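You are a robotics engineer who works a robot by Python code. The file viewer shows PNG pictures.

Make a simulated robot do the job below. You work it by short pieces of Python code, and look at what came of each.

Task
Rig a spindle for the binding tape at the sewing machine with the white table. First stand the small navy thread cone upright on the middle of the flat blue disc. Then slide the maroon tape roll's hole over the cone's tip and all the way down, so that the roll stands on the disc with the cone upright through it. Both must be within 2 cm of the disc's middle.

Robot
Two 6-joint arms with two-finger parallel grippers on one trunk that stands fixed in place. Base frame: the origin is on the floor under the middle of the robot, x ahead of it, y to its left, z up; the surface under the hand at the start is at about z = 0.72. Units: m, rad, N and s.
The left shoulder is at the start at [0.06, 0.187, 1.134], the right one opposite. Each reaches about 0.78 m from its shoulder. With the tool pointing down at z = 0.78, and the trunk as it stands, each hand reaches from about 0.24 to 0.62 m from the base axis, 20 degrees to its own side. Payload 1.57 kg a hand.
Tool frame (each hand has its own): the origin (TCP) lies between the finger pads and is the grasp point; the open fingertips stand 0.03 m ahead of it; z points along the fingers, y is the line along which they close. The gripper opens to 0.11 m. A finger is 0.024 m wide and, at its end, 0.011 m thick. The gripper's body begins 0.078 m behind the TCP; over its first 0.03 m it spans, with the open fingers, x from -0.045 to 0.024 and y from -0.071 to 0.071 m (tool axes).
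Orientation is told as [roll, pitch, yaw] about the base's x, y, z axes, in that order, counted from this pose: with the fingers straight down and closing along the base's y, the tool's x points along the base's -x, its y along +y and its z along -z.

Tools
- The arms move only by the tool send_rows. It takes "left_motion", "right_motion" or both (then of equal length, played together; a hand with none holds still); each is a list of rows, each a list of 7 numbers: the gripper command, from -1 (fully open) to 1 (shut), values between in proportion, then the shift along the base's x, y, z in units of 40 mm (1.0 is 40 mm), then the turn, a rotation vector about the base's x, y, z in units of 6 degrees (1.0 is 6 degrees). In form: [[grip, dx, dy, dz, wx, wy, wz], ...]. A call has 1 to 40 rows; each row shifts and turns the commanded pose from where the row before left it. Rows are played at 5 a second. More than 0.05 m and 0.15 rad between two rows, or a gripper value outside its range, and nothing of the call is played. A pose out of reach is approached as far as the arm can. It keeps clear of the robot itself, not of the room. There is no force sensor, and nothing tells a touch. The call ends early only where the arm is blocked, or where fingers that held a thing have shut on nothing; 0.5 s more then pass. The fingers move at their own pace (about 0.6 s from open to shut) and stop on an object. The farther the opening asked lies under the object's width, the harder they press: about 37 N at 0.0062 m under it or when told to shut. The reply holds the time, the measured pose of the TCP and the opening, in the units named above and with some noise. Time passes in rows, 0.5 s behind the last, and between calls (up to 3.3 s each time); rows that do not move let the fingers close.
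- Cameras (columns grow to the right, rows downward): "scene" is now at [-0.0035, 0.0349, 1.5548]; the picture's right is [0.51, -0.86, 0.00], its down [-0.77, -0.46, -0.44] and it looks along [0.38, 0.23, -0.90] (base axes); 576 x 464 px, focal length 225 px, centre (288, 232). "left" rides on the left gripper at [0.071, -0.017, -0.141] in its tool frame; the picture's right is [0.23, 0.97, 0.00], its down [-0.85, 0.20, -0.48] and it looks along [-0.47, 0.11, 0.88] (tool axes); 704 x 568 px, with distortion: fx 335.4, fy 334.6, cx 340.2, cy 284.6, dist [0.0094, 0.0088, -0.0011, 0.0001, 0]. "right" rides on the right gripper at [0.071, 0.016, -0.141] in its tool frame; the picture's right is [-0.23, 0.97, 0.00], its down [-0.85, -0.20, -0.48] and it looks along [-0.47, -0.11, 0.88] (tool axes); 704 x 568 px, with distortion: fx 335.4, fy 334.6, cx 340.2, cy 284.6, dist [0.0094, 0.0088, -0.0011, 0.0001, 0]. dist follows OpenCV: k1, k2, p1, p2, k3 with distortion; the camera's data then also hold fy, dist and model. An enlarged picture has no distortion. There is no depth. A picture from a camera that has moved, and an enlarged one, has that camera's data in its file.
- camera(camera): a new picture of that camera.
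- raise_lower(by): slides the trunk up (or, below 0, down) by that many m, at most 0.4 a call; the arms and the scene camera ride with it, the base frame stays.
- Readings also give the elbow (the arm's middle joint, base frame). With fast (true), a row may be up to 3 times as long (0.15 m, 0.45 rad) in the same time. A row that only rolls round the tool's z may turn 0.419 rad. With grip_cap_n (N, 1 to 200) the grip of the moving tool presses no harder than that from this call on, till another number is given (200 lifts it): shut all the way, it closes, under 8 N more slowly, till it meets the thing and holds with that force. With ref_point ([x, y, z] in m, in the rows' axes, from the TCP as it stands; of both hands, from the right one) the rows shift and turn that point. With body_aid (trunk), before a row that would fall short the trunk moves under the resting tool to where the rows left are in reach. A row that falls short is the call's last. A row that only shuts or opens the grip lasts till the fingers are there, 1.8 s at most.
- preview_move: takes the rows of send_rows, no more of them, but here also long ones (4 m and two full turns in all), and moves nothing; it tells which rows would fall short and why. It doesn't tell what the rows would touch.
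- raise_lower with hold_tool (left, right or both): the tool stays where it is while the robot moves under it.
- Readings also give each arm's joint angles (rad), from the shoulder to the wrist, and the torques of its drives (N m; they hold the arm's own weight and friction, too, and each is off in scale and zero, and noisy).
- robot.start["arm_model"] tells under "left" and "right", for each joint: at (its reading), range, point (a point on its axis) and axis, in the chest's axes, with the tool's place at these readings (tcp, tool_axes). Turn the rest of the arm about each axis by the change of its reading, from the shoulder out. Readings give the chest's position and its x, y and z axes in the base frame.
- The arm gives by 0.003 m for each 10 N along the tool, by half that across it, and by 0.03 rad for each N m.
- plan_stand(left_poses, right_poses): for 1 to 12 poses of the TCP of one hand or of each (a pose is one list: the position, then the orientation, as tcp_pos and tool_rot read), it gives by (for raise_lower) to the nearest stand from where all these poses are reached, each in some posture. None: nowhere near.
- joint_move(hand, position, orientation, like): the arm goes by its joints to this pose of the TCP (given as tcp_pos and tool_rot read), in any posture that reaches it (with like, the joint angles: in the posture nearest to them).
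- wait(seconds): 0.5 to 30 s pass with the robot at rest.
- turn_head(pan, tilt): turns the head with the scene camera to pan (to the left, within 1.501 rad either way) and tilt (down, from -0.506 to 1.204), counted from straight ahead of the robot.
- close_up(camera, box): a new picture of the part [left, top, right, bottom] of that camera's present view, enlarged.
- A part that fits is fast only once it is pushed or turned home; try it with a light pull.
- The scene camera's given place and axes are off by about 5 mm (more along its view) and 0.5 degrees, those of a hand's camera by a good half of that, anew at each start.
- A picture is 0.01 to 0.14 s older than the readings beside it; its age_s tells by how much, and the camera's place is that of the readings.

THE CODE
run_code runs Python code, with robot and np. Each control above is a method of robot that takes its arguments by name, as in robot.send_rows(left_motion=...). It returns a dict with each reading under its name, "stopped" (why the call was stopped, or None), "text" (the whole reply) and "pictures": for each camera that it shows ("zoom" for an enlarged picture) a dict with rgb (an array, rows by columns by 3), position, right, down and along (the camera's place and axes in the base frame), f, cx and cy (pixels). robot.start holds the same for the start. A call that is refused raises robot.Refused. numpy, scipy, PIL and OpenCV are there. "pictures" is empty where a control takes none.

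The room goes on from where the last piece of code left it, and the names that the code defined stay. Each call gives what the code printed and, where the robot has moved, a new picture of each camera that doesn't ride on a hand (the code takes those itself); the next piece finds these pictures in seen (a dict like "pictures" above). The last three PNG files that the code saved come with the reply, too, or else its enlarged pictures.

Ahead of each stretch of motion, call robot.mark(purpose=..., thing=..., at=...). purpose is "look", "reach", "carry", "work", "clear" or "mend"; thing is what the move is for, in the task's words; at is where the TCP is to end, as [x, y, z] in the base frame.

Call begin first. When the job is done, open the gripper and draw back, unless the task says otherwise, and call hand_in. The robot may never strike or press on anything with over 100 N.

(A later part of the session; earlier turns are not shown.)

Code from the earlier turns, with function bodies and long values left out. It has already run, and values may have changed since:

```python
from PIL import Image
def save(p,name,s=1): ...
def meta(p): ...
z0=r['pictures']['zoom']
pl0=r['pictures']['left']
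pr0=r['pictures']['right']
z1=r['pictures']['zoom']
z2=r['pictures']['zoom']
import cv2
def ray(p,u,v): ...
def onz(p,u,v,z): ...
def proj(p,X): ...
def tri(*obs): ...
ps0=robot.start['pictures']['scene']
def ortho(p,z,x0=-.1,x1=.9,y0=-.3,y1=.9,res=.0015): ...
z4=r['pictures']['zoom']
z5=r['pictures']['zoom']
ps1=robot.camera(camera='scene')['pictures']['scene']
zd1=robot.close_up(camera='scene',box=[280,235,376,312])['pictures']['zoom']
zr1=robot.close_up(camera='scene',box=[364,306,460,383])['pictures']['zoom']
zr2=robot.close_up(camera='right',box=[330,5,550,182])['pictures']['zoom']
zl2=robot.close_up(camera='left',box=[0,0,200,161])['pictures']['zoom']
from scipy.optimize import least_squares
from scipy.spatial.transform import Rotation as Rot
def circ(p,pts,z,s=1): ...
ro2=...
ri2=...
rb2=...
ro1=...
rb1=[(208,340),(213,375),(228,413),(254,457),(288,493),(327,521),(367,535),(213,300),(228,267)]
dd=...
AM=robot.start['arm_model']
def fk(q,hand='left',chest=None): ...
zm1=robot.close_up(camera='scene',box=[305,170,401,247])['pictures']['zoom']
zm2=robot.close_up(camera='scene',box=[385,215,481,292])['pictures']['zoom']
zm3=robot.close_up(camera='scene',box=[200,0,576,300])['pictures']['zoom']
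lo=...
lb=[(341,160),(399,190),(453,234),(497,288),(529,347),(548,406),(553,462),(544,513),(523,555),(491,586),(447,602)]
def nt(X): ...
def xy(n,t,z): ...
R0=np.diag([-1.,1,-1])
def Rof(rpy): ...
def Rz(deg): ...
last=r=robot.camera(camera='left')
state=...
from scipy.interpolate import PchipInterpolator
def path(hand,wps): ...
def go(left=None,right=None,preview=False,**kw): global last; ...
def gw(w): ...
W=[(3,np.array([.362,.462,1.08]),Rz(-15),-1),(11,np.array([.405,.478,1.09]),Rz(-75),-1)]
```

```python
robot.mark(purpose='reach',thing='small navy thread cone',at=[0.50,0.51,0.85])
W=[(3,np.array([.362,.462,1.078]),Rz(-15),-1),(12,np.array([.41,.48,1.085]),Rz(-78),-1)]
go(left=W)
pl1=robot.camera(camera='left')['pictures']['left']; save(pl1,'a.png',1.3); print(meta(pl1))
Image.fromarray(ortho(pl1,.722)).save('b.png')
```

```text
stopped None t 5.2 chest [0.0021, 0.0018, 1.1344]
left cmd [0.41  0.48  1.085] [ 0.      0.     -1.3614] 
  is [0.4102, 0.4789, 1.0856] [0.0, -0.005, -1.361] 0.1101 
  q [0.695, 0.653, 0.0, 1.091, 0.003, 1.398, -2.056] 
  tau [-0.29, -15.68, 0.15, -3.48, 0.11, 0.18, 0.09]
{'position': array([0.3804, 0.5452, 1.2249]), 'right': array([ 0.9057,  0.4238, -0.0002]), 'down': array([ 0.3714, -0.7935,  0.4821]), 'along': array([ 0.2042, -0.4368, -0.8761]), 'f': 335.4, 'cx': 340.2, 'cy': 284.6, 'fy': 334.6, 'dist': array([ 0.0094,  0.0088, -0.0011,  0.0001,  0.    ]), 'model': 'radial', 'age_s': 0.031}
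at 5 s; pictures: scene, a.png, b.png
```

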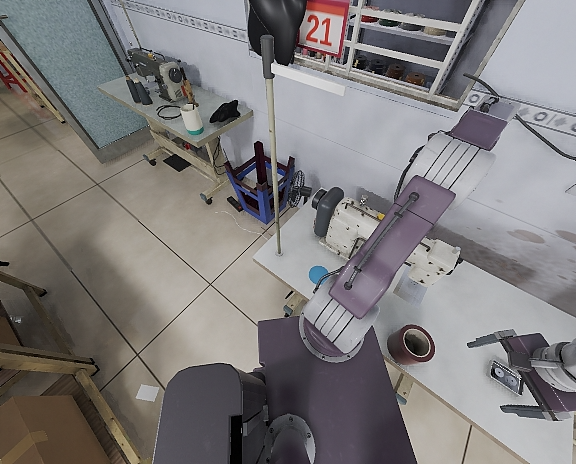

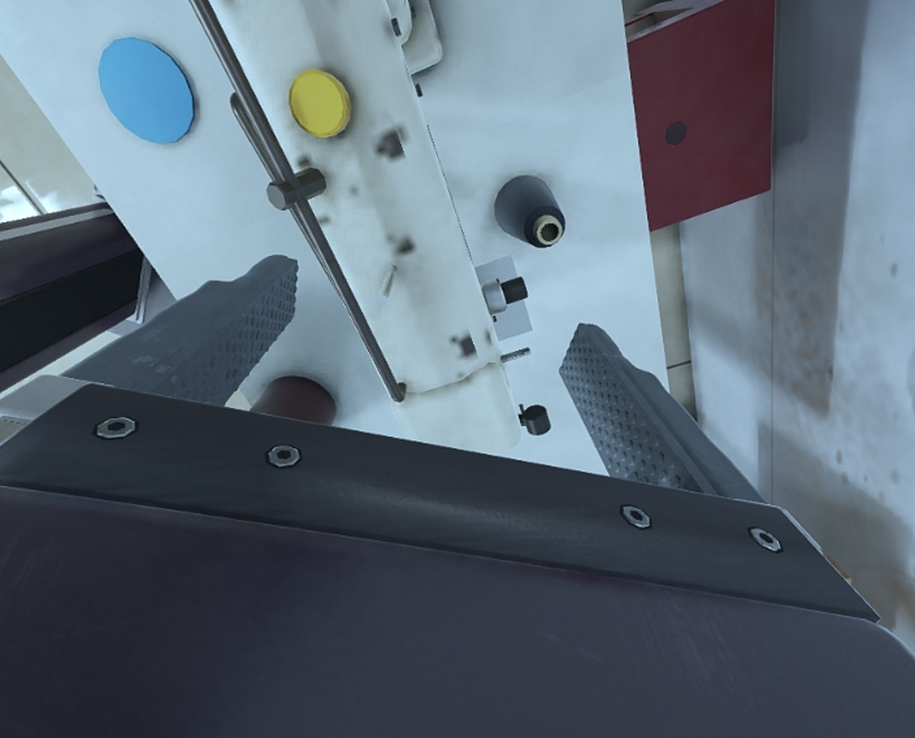

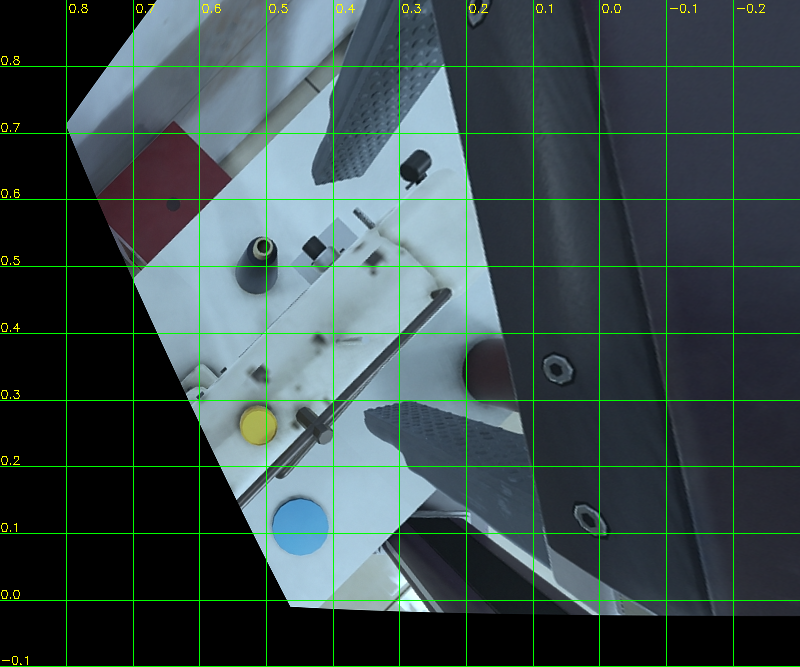

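```python
zc1=robot.close_up(camera='left',box=[270,110,500,340])['pictures']['zoom']; save(zc1,'a.png',1.5)
zc1b=robot.close_up(camera='left',box=[350,115,467,210])['pictures']['zoom']; save(zc1b,'b.png',1.25)
zd2=robot.close_up(camera='left',box=[50,10,290,200])['pictures']['zoom']; save(zd2,'c.png',1.25)
for p in (pl1,zc1,zc1b,zd2): print(p['position'],p['along'],p['right'])
```

```text
[0.3804 0.5452 1.2249] [ 0.2042 -0.4368 -0.8761] [ 0.9057  0.4238 -0.0002]
[0.3804 0.5452 1.2249] [ 0.2042 -0.4368 -0.8761] [ 0.9057  0.4238 -0.0002]
[0.3804 0.5452 1.2249] [ 0.2042 -0.4368 -0.8761] [ 0.9057  0.4238 -0.0002]
[0.3804 0.5452 1.2249] [ 0.2042 -0.4368 -0.8761] [ 0.9057  0.4238 -0.0002]
at 5 s; pictures: a.png, b.png, c.png
```

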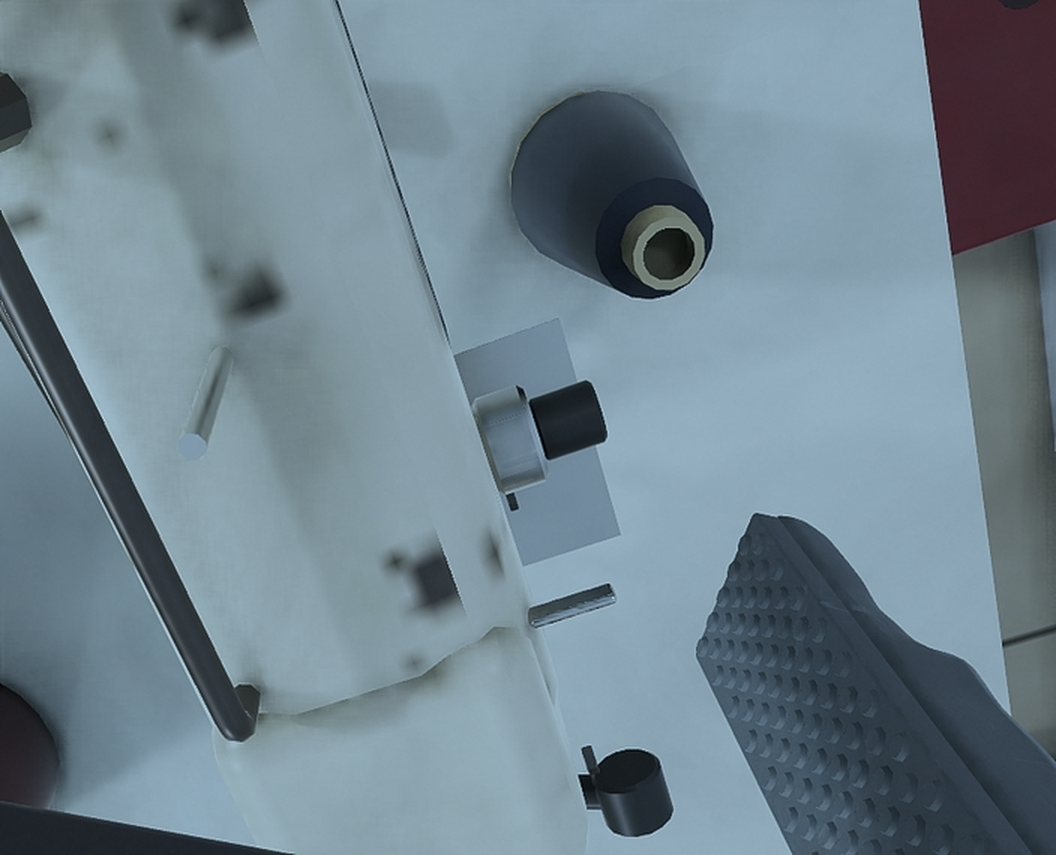

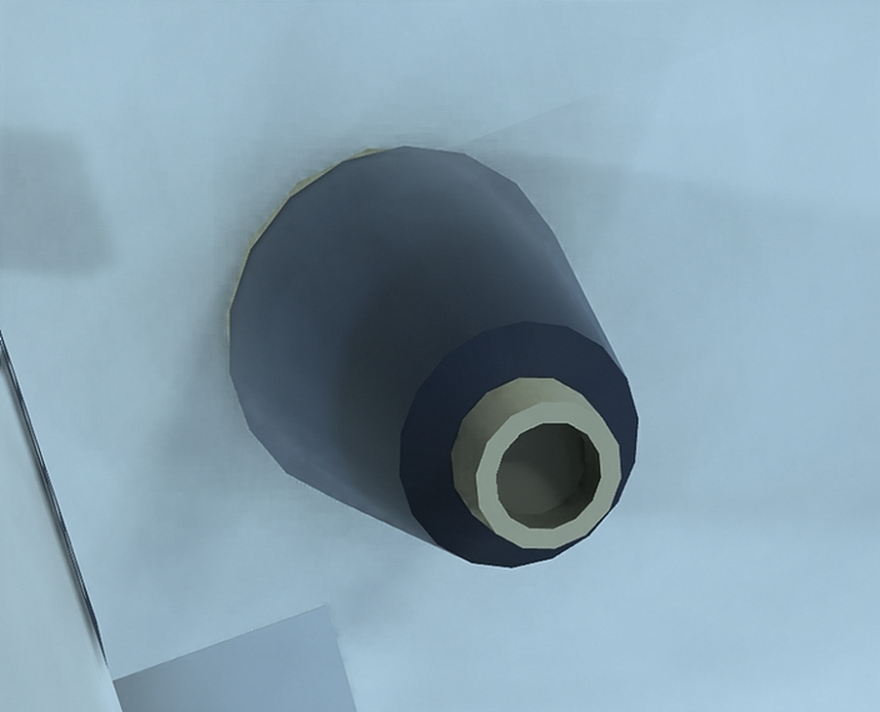

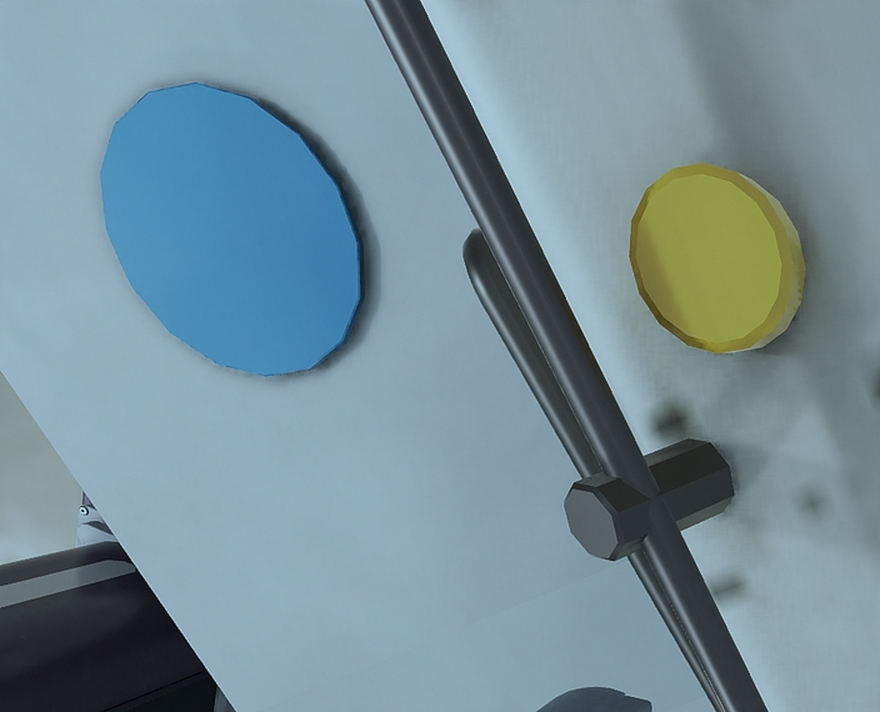

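```python
for nme,o in dict(tip=[(zc1b,548/1.25,475/1.25),(z2,334/1.3,460/1.3)],
  pin=[(zc1,192/1.5,446/1.5),(z2,226/1.3,402/1.3)],
  pinb=[(zc1,223/1.5,355/1.5),(z2,236/1.3,257/1.3)],
  knob=[(zc1,598/1.5,412/1.5),(z2,203/1.3,478/1.3)],
  knobA=[(zc1,587/1.5,381/1.5),(z2,225/1.3,458/1.3)],
  knobB=[(zc1,604/1.5,443/1.5),(z2,180/1.3,492/1.3)],
  lever=[(zc1,612/1.5,593/1.5),(zm2,475/1.5,205/1.5),(z4,417/1.6,186/1.6)],
  post=[(zd2,589/1.25,524/1.25),(pl0,381,176)],
  rodend=[(zc1,238/1.5,728/1.5),(pl0,210,291)],
  spot=[(zc1,256/1.5,290/1.5),(z2,303/1.3,278/1.3)],
  spot2=[(zc1,432/1.5,580/1.5),(z2,50/1.3,490/1.3)],
  plateC=[(zc1,620/1.5,534/1.5),(pr0,621,249)],
  ).items():
    X,e=tri(*o); print(nme,X,nt(X),np.array(e))
cb=[(404,146),(465,154),(516,183),(346,160),(291,197),(251,250),(231,312),(230,373),(249,428),(287,472)]
ct=[(525,321),(568,326),(604,347),(628,379),(638,421),(633,462),(511,567),(470,561),(434,541),(410,510),(400,469),(405,425),(419,388),(446,353),(484,330)]
tb=[(524,377),(553,378),(497,386),(474,406),(458,430),(452,457),(455,483),(466,507)]
tt=[(548,401),(574,402),(597,414),(613,434),(621,460),(619,487),(608,512),(587,535),(556,548),(528,548),(503,535),(484,515),(476,488),(479,461),(492,435),(516,413)]
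for z in (.72,.73,.74): print('base',z,circ(zc1b,cb,z,1.25))
for z in (.81,.82,.83,.84,.85): print('sh',z,circ(zc1b,ct,z,1.25),circ(zc1b,tb,z,1.25))
for z in (.83,.84,.85,.86,.87): print('tip',z,circ(zc1b,tt,z,1.25))
dd2=[(196,83),(248,98),(297,132),(335,182),(356,238),(360,294),(345,339),(314,367),(270,376),(219,364),(170,333),(131,286),(106,231),(101,173),(115,124),(147,92)]
for z in (.72,.725,.73,.735): print('disc',z,circ(zd2,dd2,z,1.25))
for z in (.9,.92,.94): print('machine back',z,nt(onz(zc1,450/1.5,345/1.5,z)),nt(onz(zc1,338/1.5,0,z)),nt(onz(z2,392/1.3,346/1.3,z)))
print('table back',nt(onz(zc1,919/1.5,0,.722)),nt(onz(zc1,1010/1.5,700/1.5,.722)),'wall foot',nt(onz(pl1,680/1.3,230/1.3,0)),nt(onz(pl1,697/1.3,415/1.3,0)))
```

```text
tip [0.4973 0.5121 0.8451] [0.7138 0.0104 0.8451] [0.0038 0.0038]
pin [0.3872 0.4583 1.0061] [0.5979 0.0503 1.0061] [0.0034 0.0034]
pinb [0.3873 0.4581 0.9454] [0.5977 0.0501 0.9454] [0.0036 0.0036]
knob [0.4928 0.4678 0.8767] [ 0.6792 -0.0177  0.8767] [0.0036 0.0036]
knobA [0.4867 0.4734 0.8725] [ 0.6789 -0.0094  0.8725] [0.0038 0.0038]
knobB [0.498  0.4614 0.8795] [ 0.6783 -0.0259  0.8795] [0.0032 0.0032]
lever [0.5031 0.4409 0.9345] [ 0.6675 -0.044   0.9345] [0.0032 0.0013 0.0024]
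post [0.3153 0.476  0.9751] [0.5596 0.1137 0.9751] [0.0033 0.0033]
rodend [0.4247 0.3786 0.9643] [ 0.568  -0.0326  0.9643] [0.0031 0.0031]
spot [0.3889 0.474  0.9443] [0.6101 0.0602 0.9443] [0.0042 0.0042]
spot2 [0.4551 0.4278 0.9476] [ 0.6243 -0.0193  0.9476] [0.004 0.004]
plateC [0.5807 0.3913 0.7158] [ 0.6873 -0.134   0.7158] [0.0023 0.0023]
base 0.72 [0.4928 0.5156 0.0648 0.0001]
base 0.73 [0.4905 0.5162 0.0635 0.0001]
base 0.74 [0.4883 0.5168 0.0622 0.0001]
sh 0.81 [0.4987 0.514  0.0379 0.0001] [0.5007 0.5135 0.0241 0.0001]
sh 0.82 [0.4958 0.5147 0.037  0.0001] [0.4978 0.5142 0.0235 0.0001]
sh 0.83 [0.493  0.5155 0.0361 0.0001] [0.4949 0.515  0.0229 0.0001]
sh 0.84 [0.4901 0.5162 0.0352 0.0001] [0.492  0.5158 0.0223 0.0001]
sh 0.85 [0.4873 0.517  0.0343 0.0001] [0.4891 0.5165 0.0218 0.0001]
tip 0.83 [0.4995 0.5137 0.022  0.0001]
tip 0.84 [0.4964 0.5145 0.0215 0.0001]
tip 0.85 [0.4934 0.5153 0.0209 0.0001]
tip 0.86 [0.4904 0.5161 0.0204 0.0001]
tip 0.87 [0.4874 0.5169 0.0198 0.0001]
disc 0.72 [0.1092 0.4492 0.0856 0.0002]
disc 0.725 [0.1119 0.4502 0.0847 0.0002]
disc 0.73 [0.1145 0.4511 0.0839 0.0002]
disc 0.735 [0.1172 0.4521 0.083  0.0002]
machine back 0.9 [0.6461 0.0257 0.9   ] [0.6465 0.111  0.9   ] [0.6579 0.0555 0.9   ]
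machine back 0.92 [0.6466 0.0313 0.92  ] [0.647  0.1113 0.92  ] [0.6476 0.0594 0.92  ]
machine back 0.94 [0.6471 0.0369 0.94  ] [0.6475 0.1117 0.94  ] [0.6374 0.0633 0.94  ]
table back [0.8376 0.0371 0.722 ] [ 0.8373 -0.274   0.722 ] wall foot [ 1.1781 -0.3291  0.    ] [ 1.1756 -0.9755  0.    ]
at 5 s; pictures: none, as the robot has not moved
```

```python
zfa=robot.close_up(camera='left',box=[130,180,260,285])['pictures']['zoom']; save(zfa,'a.png',1.25)
zfb=robot.close_up(camera='left',box=[400,235,530,340])['pictures']['zoom']; save(zfb,'b.png',1.25)
zfc=robot.close_up(camera='left',box=[40,100,680,500])['pictures']['zoom']; save(zfc,'c.png',2)
print(meta(zfc),zfc['rgb'].shape)
def toolpose(p,hand='left'):
    # from camera pose back to tool pose
    Rc=np.c_[p['right'],p['down'],p['along']]; Rt=Rc@MOUNT[hand][1].T
    return np.array(p['position'])-Rt@MOUNT[hand][0],Rt
Rt=Rof(last['left_tool_rot']).as_matrix()@R0
MOUNT={'left':(Rt.T@(pl1['position']-np.array(last['left_tcp_pos'])),Rot.from_matrix(Rt.T@np.c_[pl1['right'],pl1['down'],pl1['along']]).as_matrix())}
print(MOUNT)
Rt=Rof(robot.start['left_tool_rot']).as_matrix()@R0
print(Rt.T@(pl0['position']-np.array(robot.start['left_tcp_pos'])),Rt.T@np.c_[pl0['right'],pl0['down'],pl0['along']])
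```

```text
{'position': array([0.3804, 0.5452, 1.2249]), 'right': array([ 0.9057,  0.4238, -0.0002]), 'down': array([ 0.3714, -0.7935,  0.4821]), 'along': array([ 0.2042, -0.4368, -0.8761]), 'f': 374.6, 'cx': 331.1, 'cy': 267.3, 'age_s': 0.031} (570, 704, 3)
{'left': (array([ 0.0704, -0.0153, -0.1397]), array([[ 0.2259, -0.8558, -0.4653],
       [ 0.9742,  0.198 ,  0.1087],
       [-0.0009, -0.4779,  0.8784]]))}
[ 0.0698 -0.0178 -0.1388] [[ 0.2277 -0.8547 -0.4664]
 [ 0.9737  0.1998  0.1091]
 [-0.0001 -0.479   0.8778]]
at 5 s; pictures: a.png, b.png, c.png
```

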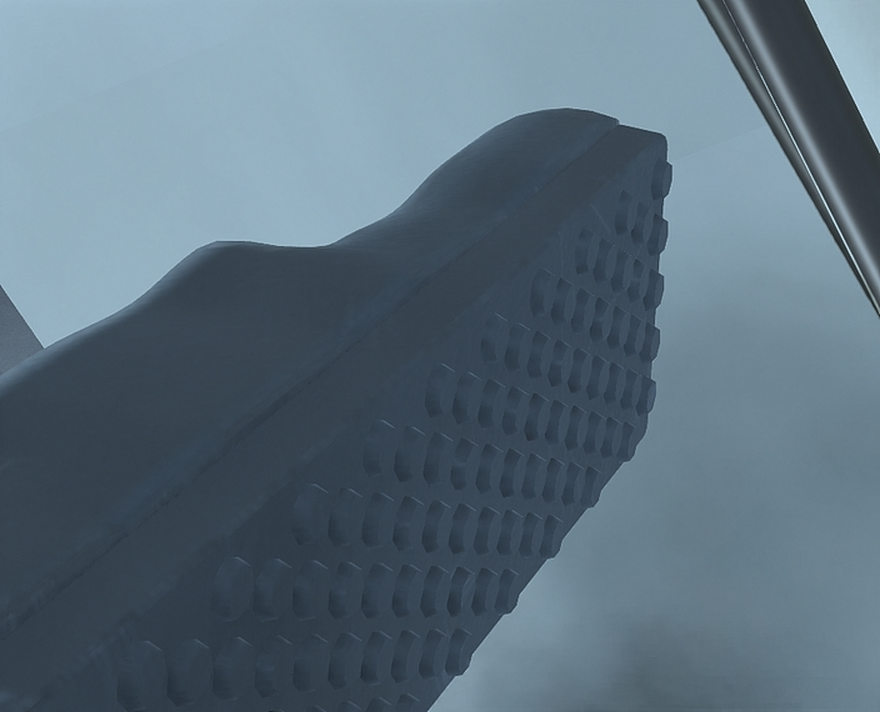

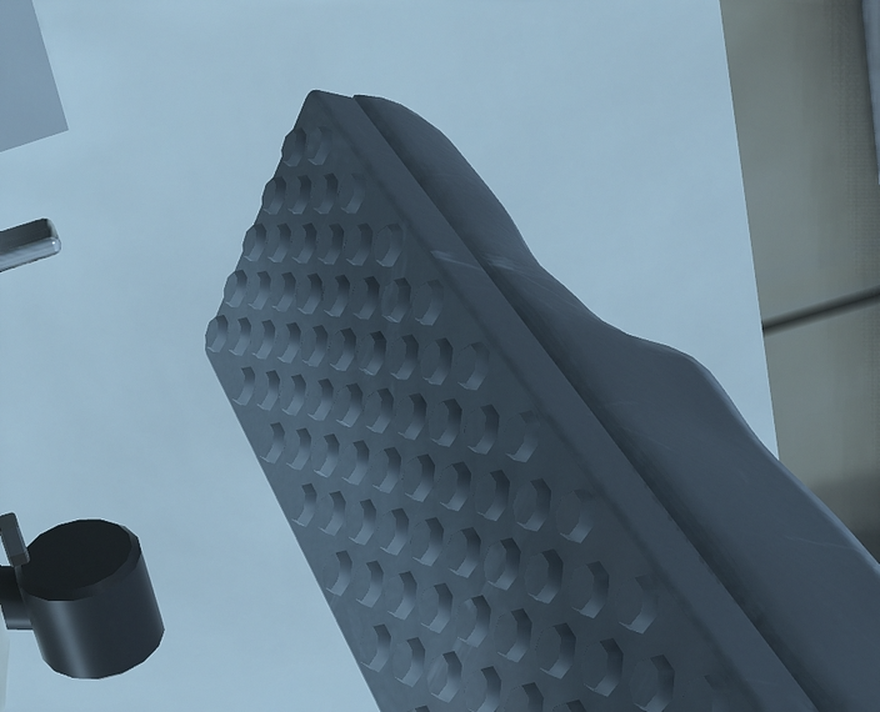

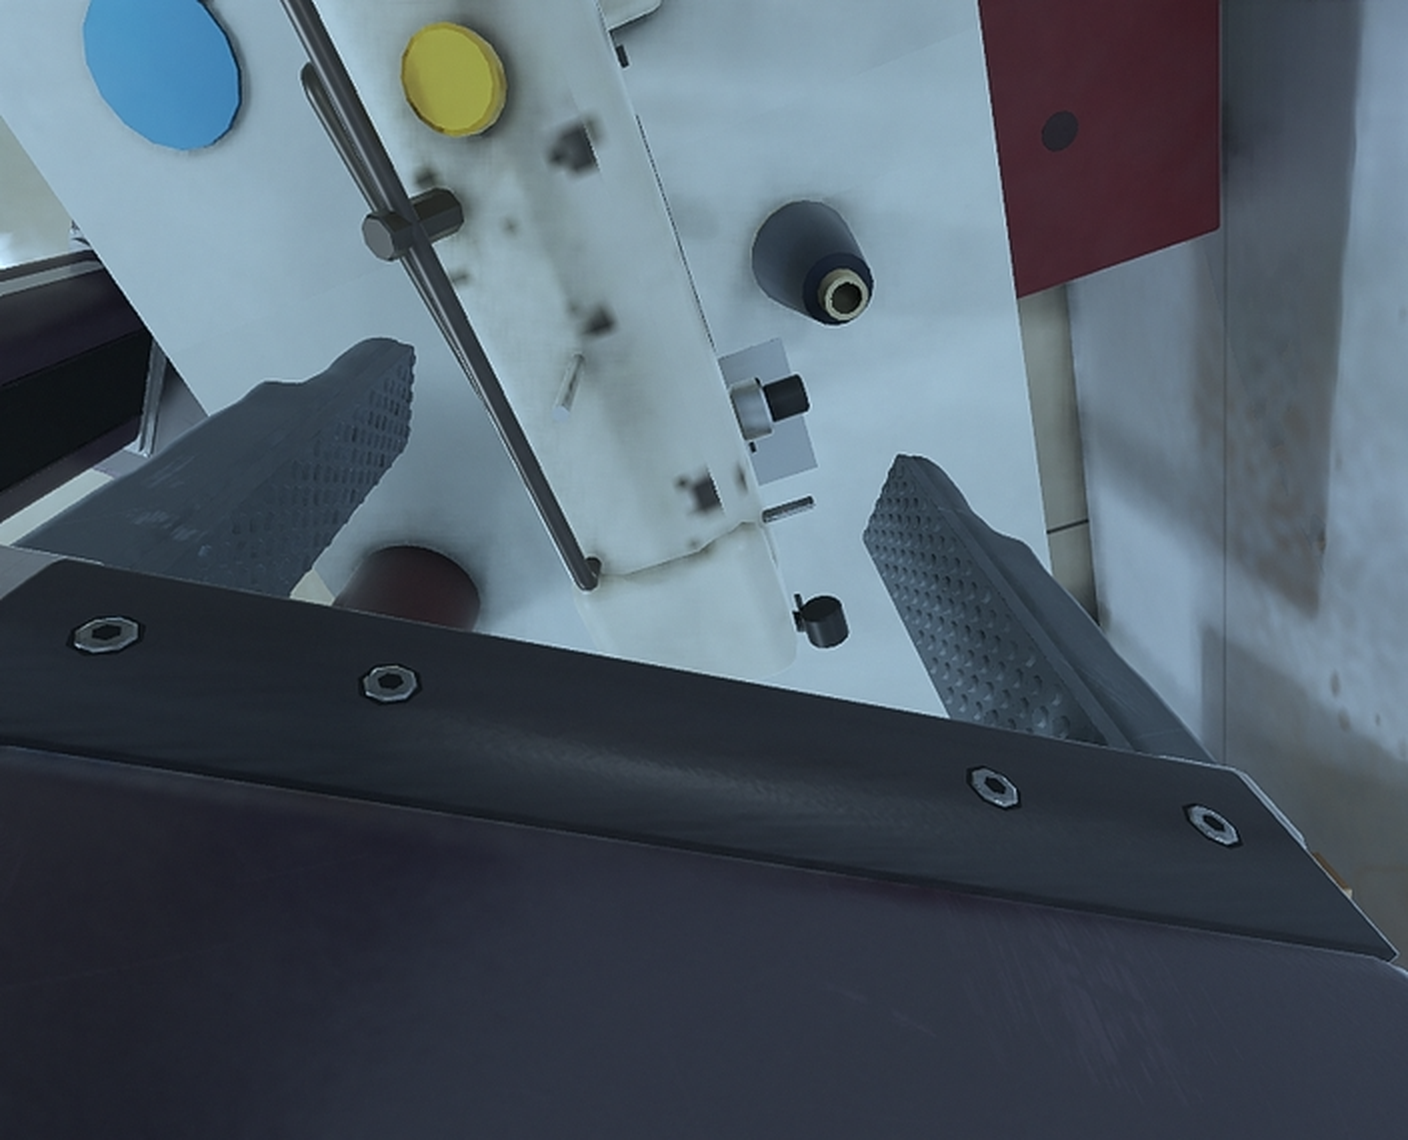

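```python
NOM=(np.array([0.071,-0.017,-0.141]),Rot.from_matrix(np.array([[0.2268,-0.8553,-0.4659],[0.974,0.199,0.1089],[-0.0005,-0.4785,0.8781]])).as_matrix())
def intool(p):
    q=dict(p); q['position']=NOM[0]; q['right'],q['down'],q['along']=NOM[1].T; return q
def corr(p,c):
    q=dict(p); Rc=np.c_[p['right'],p['down'],p['along']]
    q['position']=np.array(p['position'])+Rc@c[:3]; q['right'],q['down'],q['along']=(Rc@Rot.from_rotvec(c[3:]).as_matrix()).T; return q
for p,u,v in [(zfa,666,135),(zfa,646,428),(zfb,312,90),(zfb,205,350)]: print(onz(intool(p),u/1.25,v/1.25,.03))
def cen(p,pts,z,s):
    c=circ(p,pts,z,s); return (p,)+tuple(proj(p,[c[0],c[1],z])[0])
# view groups
def vid(p):
    for k,l in VIEWS.items():
        if any(p is x for x in l): return k
    raise Exception
VIEWS={'L0':[pl0,z2],'L0b':[zl2],'L1':[pl1,zc1,zc1b,zd2,zfc],'R0':[pr0],'R0b':[zr2],'S0':[ps0,z0,z1,z4,z5],'S1':[ps1,zd1,zr1,zm1,zm2]}
F=dict(tip=[cen(zc1b,tt,.85,1.25),(z2,334/1.3,460/1.3)],
  pin=[(zc1,192/1.5,446/1.5),(z2,226/1.3,402/1.3),(z4,216/1.6,200/1.6)],
  knobA=[(zc1,587/1.5,381/1.5),(z2,225/1.3,458/1.3)],
  lever=[(zc1,612/1.5,593/1.5),(zm2,475/1.5,205/1.5),(z4,417/1.6,186/1.6)],
  post=[(zd2,589/1.25,524/1.25),(pl0,381,176)],
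  rodend=[(zc1,238/1.5,728/1.5),(pl0,210,291),(zm2,402/1.5,292/1.5),(z4,417/1.6,277/1.6)],
  spot=[(zc1,256/1.5,290/1.5),(z2,303/1.3,278/1.3),(z4,211/1.6,275/1.6)],
  plateC=[(zc1,620/1.5,534/1.5),(pr0,621,249)],
  plateA=[(z4,484/1.6,660/1.6),(pr0,603,97)],plateB=[(z4,651/1.6,626/1.6),(pr0,529,180),(zr2,788/1.25,700/1.25),(zr1,490/1.5,27/1.5)],
  bob1=[(z5,381/1.6,530/1.6),(pr0,368,325)],bob2=[(z5,431/1.6,520/1.6),(pr0,354,343)],
  spring=[(zm1,542/1.5,243/1.5),(pl0,642,154)],
  disc=[cen(zd1,dd,.725,1.5),cen(zd2,dd2,.725,1.25)],
  rolltop=[cen(zr2,ro2,.822,1.25),cen(zr1,ro1,.822,1.5),cen(zl2,lo,.822,1.25)],
  rollbot=[cen(zr2,rb2,.722,1.25),cen(zl2,lb,.722,1.25)])
FING=[(zfa,666/1.25,135/1.25,1,-1,.1101),(zfa,646/1.25,428/1.25,-1,-1,.1101),(zfb,312/1.25,90/1.25,1,1,.1101),(zfb,205/1.25,350/1.25,-1,1,.1101)]
SCR=[(106,635),(390,683),(994,787),(1212,824)]
def ang(p,u,v,X):
    o,d=ray(p,u,v); e=X-o; e=e/np.linalg.norm(e); return np.cross(d,e)
def BA():
    global CC,VC,PT
    names=list(F); vk=list(VIEWS)
    x0=np.r_[np.zeros(18+6*len(vk)),np.concatenate([tri(*F[n])[0] for n in names]),[.011,.001,.03,.024,-.09,.05,.03]]
    def un(x):
        CC={k:x[6*i:6*i+6] for i,k in enumerate('LRS')}; VC={k:x[18+6*i:24+6*i] for i,k in enumerate(vk)}
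        b=18+6*len(vk); PT={n:x[b+3*i:b+3*i+3] for i,n in enumerate(names)}; return CC,VC,PT,x[-7:]
    def res(x):
        CC,VC,PT,g=un(x); r=[]
        for k in 'LR': r.append(CC[k]/np.r_[[.003]*3,[.005]*3])
        r.append(CC['S']/np.r_[.005,.005,.008,[.009]*3])
        for k in vk: r.append(VC[k]/np.r_[[.0008]*3,[.002]*3])
        for n in names:
            for p,u,v in F[n]:
                k=vid(p); r.append(ang(corr(p,CC[k[0]]+VC[k]),u,v,PT[n])/.0018)
        for p,u,v,sx,sy,w in FING: r.append(ang(corr(intool(p),CC['L']),u,v,np.array([sx*g[0],sy*(w/2+g[1]),g[2]]))/.0015)
        for (u,v),y in zip(SCR,[-g[5],-g[6],g[6],g[5]]): r.append(ang(corr(intool(zfc),CC['L']),u/2,v/2,np.array([g[3],y,g[4]]))/.002)
        r.append([(g[1]-.0007)/.0007,(g[2]-.03)/.001,(g[3]-.024)/.003])
        return np.concatenate(r)
    s=least_squares(res,x0,x_scale=.003,loss='soft_l1'); CC,VC,PT,g=un(s.x)
    print('cost',s.cost,len(s.fun),'g',g); [print(k,v) for k,v in CC.items()]; [print(k,v) for k,v in VC.items()]; [print(k,v,nt(v)) for k,v in PT.items()]
BA()
def C(p):
    k=vid(p); return corr(p,CC[k[0]]+VC.get(k,np.zeros(6)))
```

```text
[ 0.0153 -0.0622  0.03  ]
[-0.0089 -0.0621  0.03  ]
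[0.0155 0.0554 0.03  ]
[-0.0092  0.0555  0.03  ]
cost 11.442818191981038 207 g [ 0.0117  0.0011  0.0296  0.0233 -0.0878  0.0462  0.0254]
L [ 0.002   0.002   0.0098 -0.0033  0.0021  0.0012]
R [-0.0009 -0.0009  0.0003  0.0007 -0.0019  0.0009]
S [-0.001   0.0016  0.0035 -0.0009  0.0029 -0.0005]
L0 [ 0.0004  0.0003 -0.0001 -0.0006  0.0006 -0.0005]
L0b [ 0.0001 -0.0001  0.      0.0002  0.0002  0.0002]
L1 [-0.0001  0.0002  0.0002 -0.0002 -0.0004  0.0001]
R0 [-0.0003 -0.0001  0.0001  0.0001 -0.001  -0.0001]
R0b [ 0.0002  0.     -0.0001  0.0001  0.0007  0.0002]
S0 [ 0.0001 -0.      0.0001  0.0002  0.0005 -0.0002]
S1 [-0.0001  0.0001 -0.     -0.0003 -0.0004  0.0002]
tip [0.4943 0.5104 0.8589] [0.7105 0.0114 0.8589]
pin [0.3902 0.4595 1.0093] [0.6009 0.049  1.0093]
knobA [0.4843 0.474  0.8844] [ 0.6776 -0.0072  0.8844]
lever [0.5035 0.4383 0.9326] [ 0.6659 -0.0461  0.9326]
post [0.3221 0.4762 0.9813] [0.5645 0.109  0.9813]
rodend [0.4262 0.3841 0.9698] [ 0.5729 -0.0297  0.9698]
spot [0.3915 0.4744 0.9525] [0.6123 0.0586 0.9525]
plateC [0.5816 0.3876 0.7161] [ 0.6853 -0.1372  0.7161]
plateA [0.393  0.3422 0.7138] [ 0.5198 -0.0359  0.7138]
plateB [0.4628 0.2698 0.7147] [ 0.518  -0.1365  0.7147]
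bob1 [0.5878 0.047  0.7693] [ 0.4489 -0.3825  0.7693]
bob2 [0.6115 0.0232 0.7703] [ 0.4488 -0.416   0.7703]
spring [0.2818 0.5926 0.9988] [0.6183 0.2198 0.9988]
disc [0.1209 0.4447 0.7218] [0.3999 0.229  0.7218]
rolltop [0.3504 0.1506 0.8177] [ 0.3543 -0.1413  0.8177]
rollbot [0.3505 0.1504 0.7176] [ 0.3543 -0.1415  0.7176]
at 5 s; pictures: none, as the robot has not moved
```

```python
c=C(zc1b)
for z in (.716,.725,.735): print('base',z,circ(c,cb,z,1.25))
for z in (.81,.82,.83,.84): print('sh',z,circ(c,ct,z,1.25),circ(c,tb,z,1.25))
for z in (.84,.85,.86): print('tip',z,circ(c,tt,z,1.25),onz(C(z2),334/1.3,460/1.3,z))
print('disc',circ(C(zd2),dd2,.72,1.25),circ(C(zd1),dd,.72,1.5))
print('roll',circ(C(zr2),ro2,.817,1.25),circ(C(zr2),ri2,.817,1.25),circ(C(zr1),ro1,.817,1.5),circ(C(zl2),lo,.817,1.25))
for z in (.9,.92,.94): print('machine back',z,nt(onz(C(zc1),450/1.5,345/1.5,z)),nt(onz(C(zc1),338/1.5,0,z)),nt(onz(C(z2),392/1.3,346/1.3,z)),nt(onz(C(zc1),560/1.5,700/1.5,z)))
for z in (.87,.885,.9): print('knob',z,[nt(onz(C(zc1),u/1.5,v/1.5,z))[:2] for u,v in [(587,381),(604,443),(520,386),(548,480)]])
print('head top corner',[nt(onz(C(zc1),500/1.5,628/1.5,z)) for z in (.96,.98)],[nt(onz(C(zm2),465/1.5,222/1.5,z)) for z in (.96,.98)])
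zg=robot.close_up(camera='scene',box=[460,315,576,430])['pictures']['zoom']; save(zg,'a.png',1.6)
```

```text
base 0.716 [0.4983 0.5093 0.0644 0.0001]
base 0.725 [0.4963 0.5098 0.0632 0.0001]
base 0.735 [0.494  0.5104 0.062  0.0001]
sh 0.81 [0.5026 0.5082 0.0373 0.0001] [0.5046 0.5077 0.0237 0.0001]
sh 0.82 [0.4997 0.509  0.0364 0.0001] [0.5016 0.5085 0.0231 0.0001]
sh 0.83 [0.4968 0.5098 0.0354 0.0001] [0.4987 0.5093 0.0225 0.0001]
sh 0.84 [0.4939 0.5105 0.0345 0.0001] [0.4958 0.5101 0.0219 0.0001]
tip 0.84 [0.5001 0.5088 0.0211 0.0001] [0.5065 0.5144 0.84  ]
tip 0.85 [0.4971 0.5097 0.0205 0.0001] [0.5    0.5123 0.85  ]
tip 0.86 [0.494  0.5105 0.02   0.0001] [0.4936 0.5102 0.86  ]
disc [0.1199 0.4444 0.0841 0.0002] [0.1211 0.4457 0.0833 0.0003]
roll [0.3505 0.1507 0.1051 0.0002] [0.3505 0.1503 0.0723 0.0002] [0.3504 0.1512 0.1038 0.0003] [0.3505 0.1497 0.1044 0.0001]
machine back 0.9 [0.6459 0.0195 0.9   ] [0.6464 0.1028 0.9   ] [0.6628 0.0554 0.9   ] [ 0.6438 -0.0931  0.9   ]
machine back 0.92 [0.6465 0.0251 0.92  ] [0.6469 0.1032 0.92  ] [0.6524 0.0594 0.92  ] [ 0.6445 -0.0803  0.92  ]
machine back 0.94 [0.647  0.0308 0.94  ] [0.6474 0.1036 0.94  ] [0.642  0.0633 0.94  ] [ 0.6451 -0.0676  0.94  ]
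knob 0.87 [array([ 0.6786, -0.0122]), array([ 0.6785, -0.0318]), array([ 0.6603, -0.0071]), array([ 0.66  , -0.0373])]
knob 0.885 [array([ 0.6776, -0.0069]), array([ 0.6775, -0.0257]), array([ 0.66 , -0.002]), array([ 0.6598, -0.031 ])]
knob 0.9 [array([ 0.6765, -0.0017]), array([ 0.6764, -0.0196]), array([0.6598, 0.003 ]), array([ 0.6595, -0.0246])]
head top corner [array([ 0.6379, -0.0309,  0.96  ]), array([ 0.6391, -0.02  ,  0.98  ])] [array([ 0.6279, -0.0397,  0.96  ]), array([ 0.6077, -0.0354,  0.98  ])]
at 5 s; pictures: a.png
```

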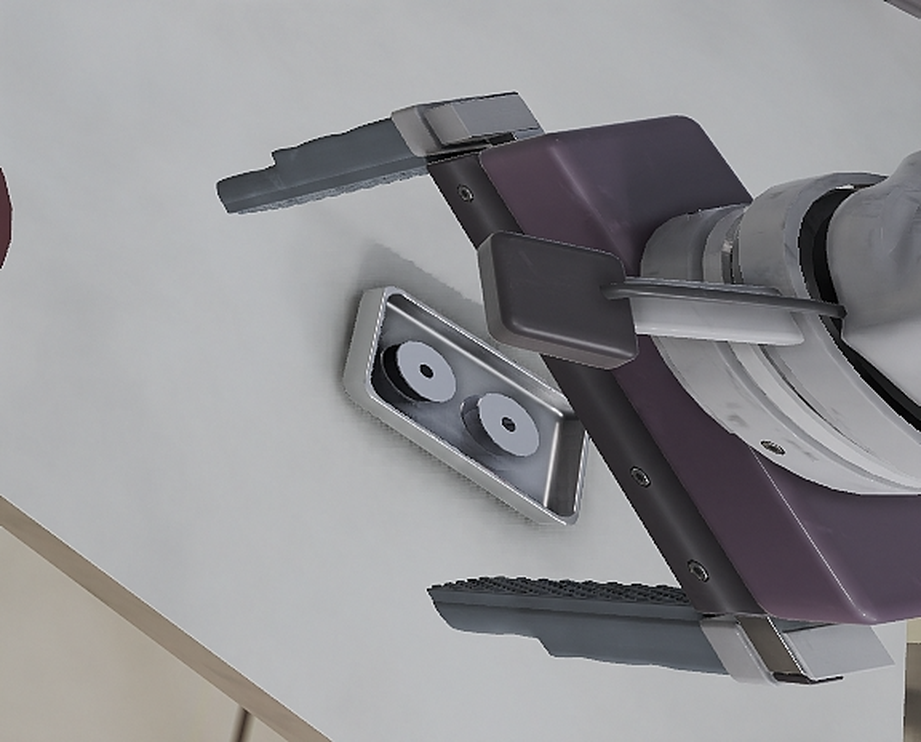

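```python
def draw(p,segs,name,s=1.5,cp=None):
    im=cv2.resize(np.asarray(p['rgb']).astype(np.uint8),None,fx=s,fy=s,interpolation=cv2.INTER_CUBIC)
    for P,col in segs:
        uv=proj(cp or p,np.array(P))*s; cv2.polylines(im,[np.round(uv*16).astype(np.int32)],False,col,1,cv2.LINE_AA,4)
    Image.fromarray(im).save(name)
def box(pos,Rt,x,y,z,col=(0,255,0)):
    S=[]
    for zz in z: S.append(([pos+Rt@[a,b,zz] for a,b in [(x[0],y[0]),(x[1],y[0]),(x[1],y[1]),(x[0],y[1]),(x[0],y[0])]],col))
    for a in x:
        for b in y: S.append(([pos+Rt@[a,b,zz] for zz in z],col))
    return S
draw(z1,box(np.array(robot.start['left_tcp_pos']),R0,(-.045,.024),(-.06,.06),(-.078,-.108)),'a.png',2,C(z1))
Image.open('a.png').crop((500,0,850,300)).resize((1050,900),Image.LANCZOS).save('a.png')
draw(z5,box(np.array(robot.start['right_tcp_pos']),R0,(-.045,.024),(-.06,.06),(-.078,-.108)),'b.png',1.6,C(z5))
def lean(deg,az=38): # fingers point outward along azimuth az
    a=np.radians(az); return Rot.from_rotvec(np.radians(deg)*np.array([np.sin(a),-np.cos(a),0]))
cone=np.array([.496,.510,.846])
for L in (2,3,4,5):
    Rg=lean(L)*Rz(-128); Rt=Rg.as_matrix()@R0; tcp=cone-Rt@[-.002,0,.022]
    W=[(8,np.array([.487,.503,1.02]),lean(9)*Rz(-128),gw(.05)),(12,tcp+[0,0,.07],lean(L+1)*Rz(-128),gw(.05)),(16,tcp,Rg,gw(.05))]
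    print(L,tcp,Rt[:,2],np.linalg.norm(tcp-Rt[:,2]*.243-[.0607,.1875,1.1348])); go(left=W,preview=True)
```

```text
2 [0.4966 0.5111 0.8681] [ 0.0275  0.0215 -0.9994] 0.5349643317077131
left_motion max step 0.023362780626876096 0.18210109318889
every row is in reach
3 [0.4963 0.5109 0.8681] [ 0.0412  0.0322 -0.9986] 0.5303558964990422
left_motion max step 0.02334462305383739 0.18155316264317908
every row is in reach
4 [0.496  0.5106 0.8681] [ 0.055   0.0429 -0.9976] 0.525755107394376
left_motion max step 0.023329078903375048 0.18104060916344086
every row is in reach
5 [0.4957 0.5104 0.8681] [ 0.0687  0.0537 -0.9962] 0.5211635868715303
left_motion max step 0.02331615342025471 0.1805637462862487
every row is in reach
at 5 s; pictures: scene, a.png, b.png
```

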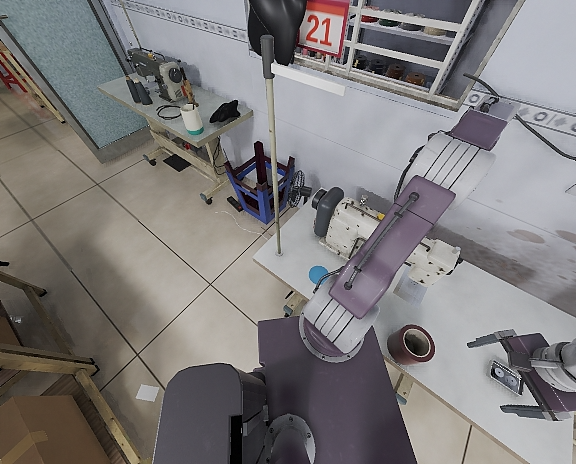

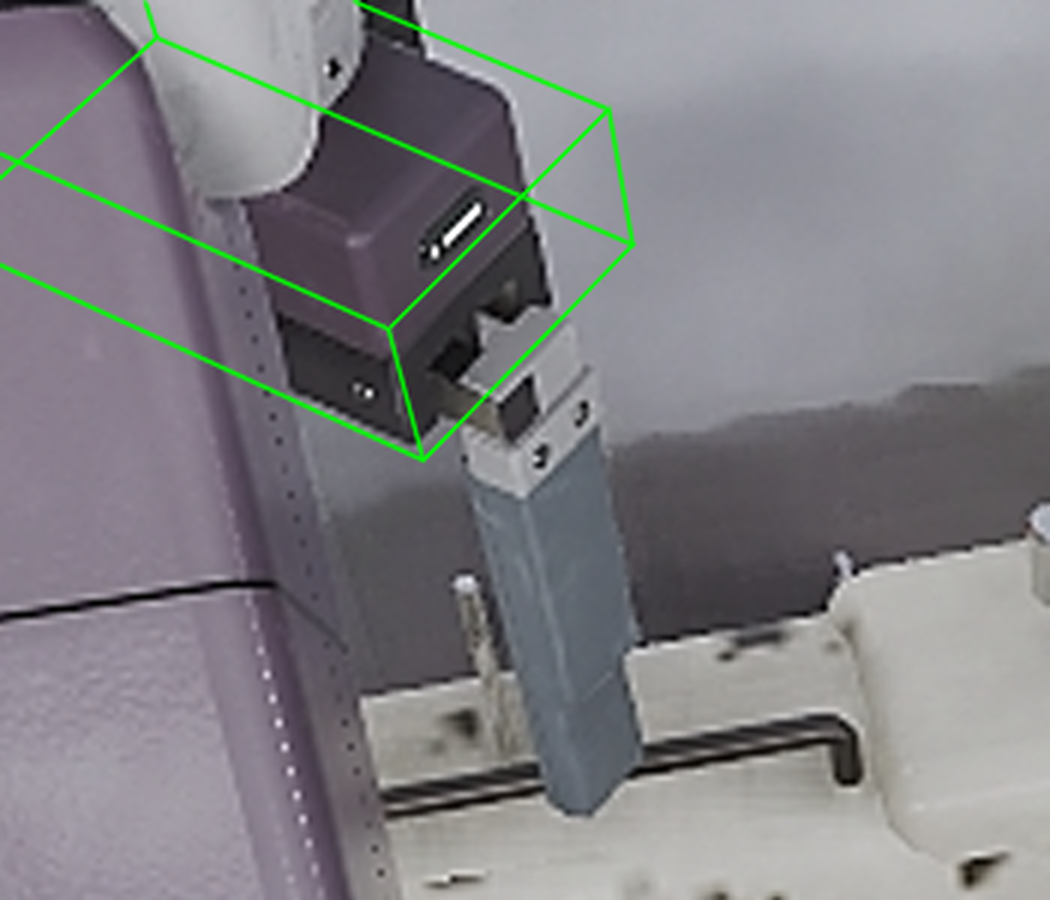

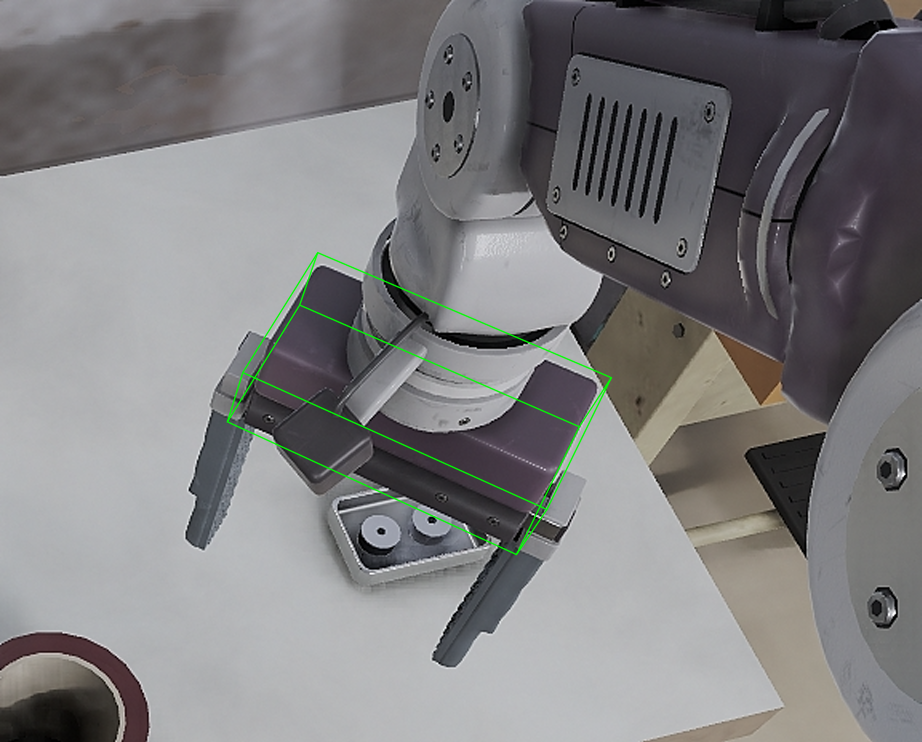

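```python
robot.mark(purpose='reach',thing='small navy thread cone',at=[0.497,0.511,0.852])
W=[(6,np.array([.478,.502,1.05]),lean(9)*Rz(-115),gw(.075)),(10,np.array([.497,.511,.99]),lean(7.5)*Rz(-129),gw(.06)),(14,np.array([.497,.511,.925]),lean(4.5)*Rz(-129),gw(.06))]
rows,Pi,Ri,Gi=path('left',W)
print([round(float(np.linalg.norm(p-(r.as_matrix()@R0)[:,2]*.243-[.0607,.1875,1.1348])),3) for p,r in zip(Pi,Ri)])
pv=go(left=W,preview=True)
if 'every row' in pv['text']:
    go(left=W)
    pl2=robot.camera(camera='left')['pictures']['left']; save(pl2,'a.png',1.3); print(meta(pl2))
    zc2=robot.close_up(camera='left',box=[230,90,470,284])['pictures']['zoom']; save(zc2,'b.png',1.5)
```

```text
[0.495, 0.498, 0.499, 0.501, 0.503, 0.505, 0.509, 0.513, 0.517, 0.52, 0.52, 0.52, 0.521, 0.522, 0.525]
left_motion max step 0.017673682586795806 0.13822740423493957
every row is in reach
stopped None t 8.5 chest [0.0014, 0.0015, 1.1342]
left cmd [0.497 0.511 0.925] [ 0.0177  0.0765 -2.2508] 
  is [0.4962, 0.5099, 0.9258] [0.019, 0.077, -2.255] 0.0601 
  q [0.635, 1.14, 0.0, 0.775, 0.0, 1.143, -2.892] 
  tau [0.13, -18.98, 0.08, -3.27, 0.1, -0.03, 0.07]
{'position': array([0.5231, 0.57  , 1.071 ]), 'right': array([ 0.8963, -0.4419,  0.0367]), 'down': array([-0.4162, -0.8096,  0.4139]), 'along': array([-0.1533, -0.3863, -0.9096]), 'f': 335.4, 'cx': 340.2, 'cy': 284.6, 'fy': 334.6, 'dist': array([ 0.0094,  0.0088, -0.0011,  0.0001,  0.    ]), 'model': 'radial', 'age_s': 0.045}
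at 9 s; pictures: scene, a.png, b.png
```

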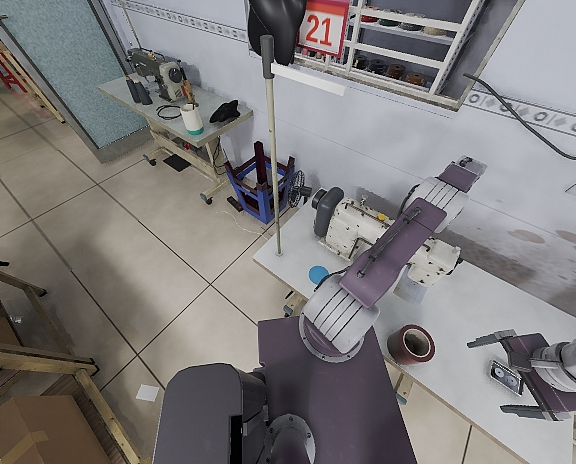

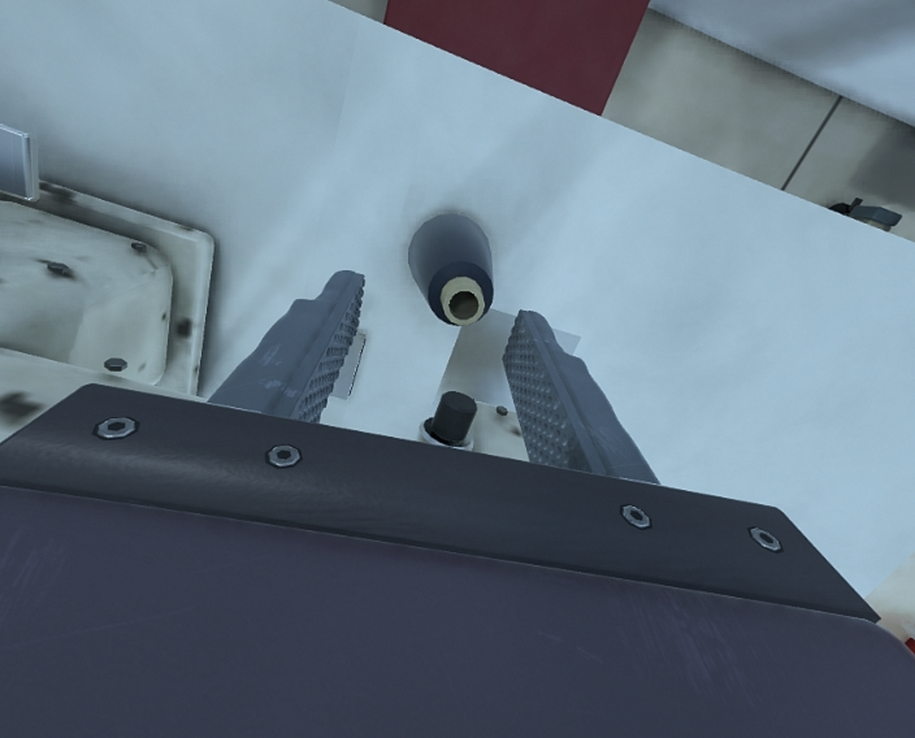

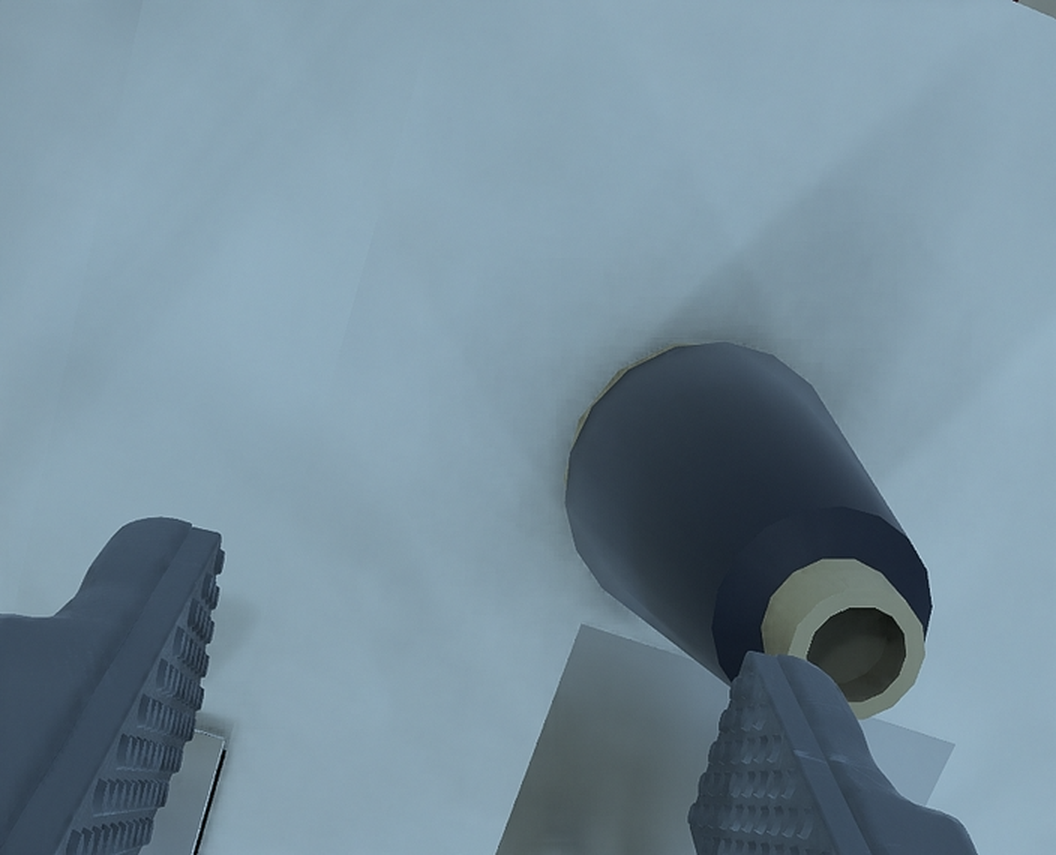

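```python
print(meta(pl2));print(meta(zc2))
r=robot.camera(camera='left'); print(r['text'],r.get('taken')); pl3=r['pictures']['left']; print(meta(pl3)); save(pl3,'a.png',1.3)
r=robot.camera(camera='left'); print(r['text'],r.get('taken')); pl4=r['pictures']['left']; print(meta(pl4))
print(last['text'])
```

```text
{'position': array([0.5231, 0.57  , 1.071 ]), 'right': array([ 0.8963, -0.4419,  0.0367]), 'down': array([-0.4162, -0.8096,  0.4139]), 'along': array([-0.1533, -0.3863, -0.9096]), 'f': 335.4, 'cx': 340.2, 'cy': 284.6, 'fy': 334.6, 'dist': array([ 0.0094,  0.0088, -0.0011,  0.0001,  0.    ]), 'model': 'radial', 'age_s': 0.045}
{'position': array([0.5229, 0.5698, 1.0714]), 'right': array([ 0.8963, -0.4419,  0.0371]), 'down': array([-0.4164, -0.8099,  0.4132]), 'along': array([-0.1526, -0.3858, -0.9099]), 'f': 985.1, 'cx': 323.3, 'cy': 570.3, 'age_s': 0.046}
taken 
{'position': array([0.5229, 0.5698, 1.0714]), 'right': array([ 0.8963, -0.4419,  0.0371]), 'down': array([-0.4164, -0.8099,  0.4132]), 'along': array([-0.1526, -0.3858, -0.9099]), 'f': 335.4, 'cx': 340.2, 'cy': 284.6, 'fy': 334.6, 'dist': array([ 0.0094,  0.0088, -0.0011,  0.0001,  0.    ]), 'model': 'radial', 'age_s': 0.046}
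taken 
{'position': array([0.5229, 0.5698, 1.0714]), 'right': array([ 0.8963, -0.4419,  0.0371]), 'down': array([-0.4164, -0.8099,  0.4132]), 'along': array([-0.1526, -0.3858, -0.9099]), 'f': 335.4, 'cx': 340.2, 'cy': 284.6, 'fy': 334.6, 'dist': array([ 0.0094,  0.0088, -0.0011,  0.0001,  0.    ]), 'model': 'radial', 'age_s': 0.046}
time_s: 8.5
left_tcp_pos: [0.4962, 0.5099, 0.9258]
left_tool_rot: [0.019, 0.077, -2.255]
left_grip_width: 0.0601
left_joint angles: [0.635, 1.14, 0.0, 0.775, 0.0, 1.143, -2.892]
left_joint torques: [0.13, -18.98, 0.08, -3.27, 0.1, -0.03, 0.07]
left_elbow: [0.2785, 0.3509, 1.2224]
right_tcp_pos: [0.4028, 0.0555, 0.9889]
right_tool_rot: [-0.004, 0.002, 0.001]
right_grip_width: 0.1097
right_joint angles: [-0.614, 0.616, 0.0, 1.555, 0.0, 0.97, 0.614]
right_joint torques: [-0.36, -12.12, -1.08, -4.19, -0.1, -0.02, -0.01]
right_elbow: [0.2137, -0.0754, 1.3494]
left joints allow a turn about the tool's z of: [0.0, -5.76]
trunk travel left (down, up): [-0.662, 0.328]
chest position: [0.0014, 0.0015, 1.1342]
chest axes: [[1.0, 0.0, -0.0016], [0.0, 1.0, -0.0018], [0.0016, 0.0018, 1.0]]
head pan, tilt: [1.452, 0.949]
at 9 s; pictures: a.png
```

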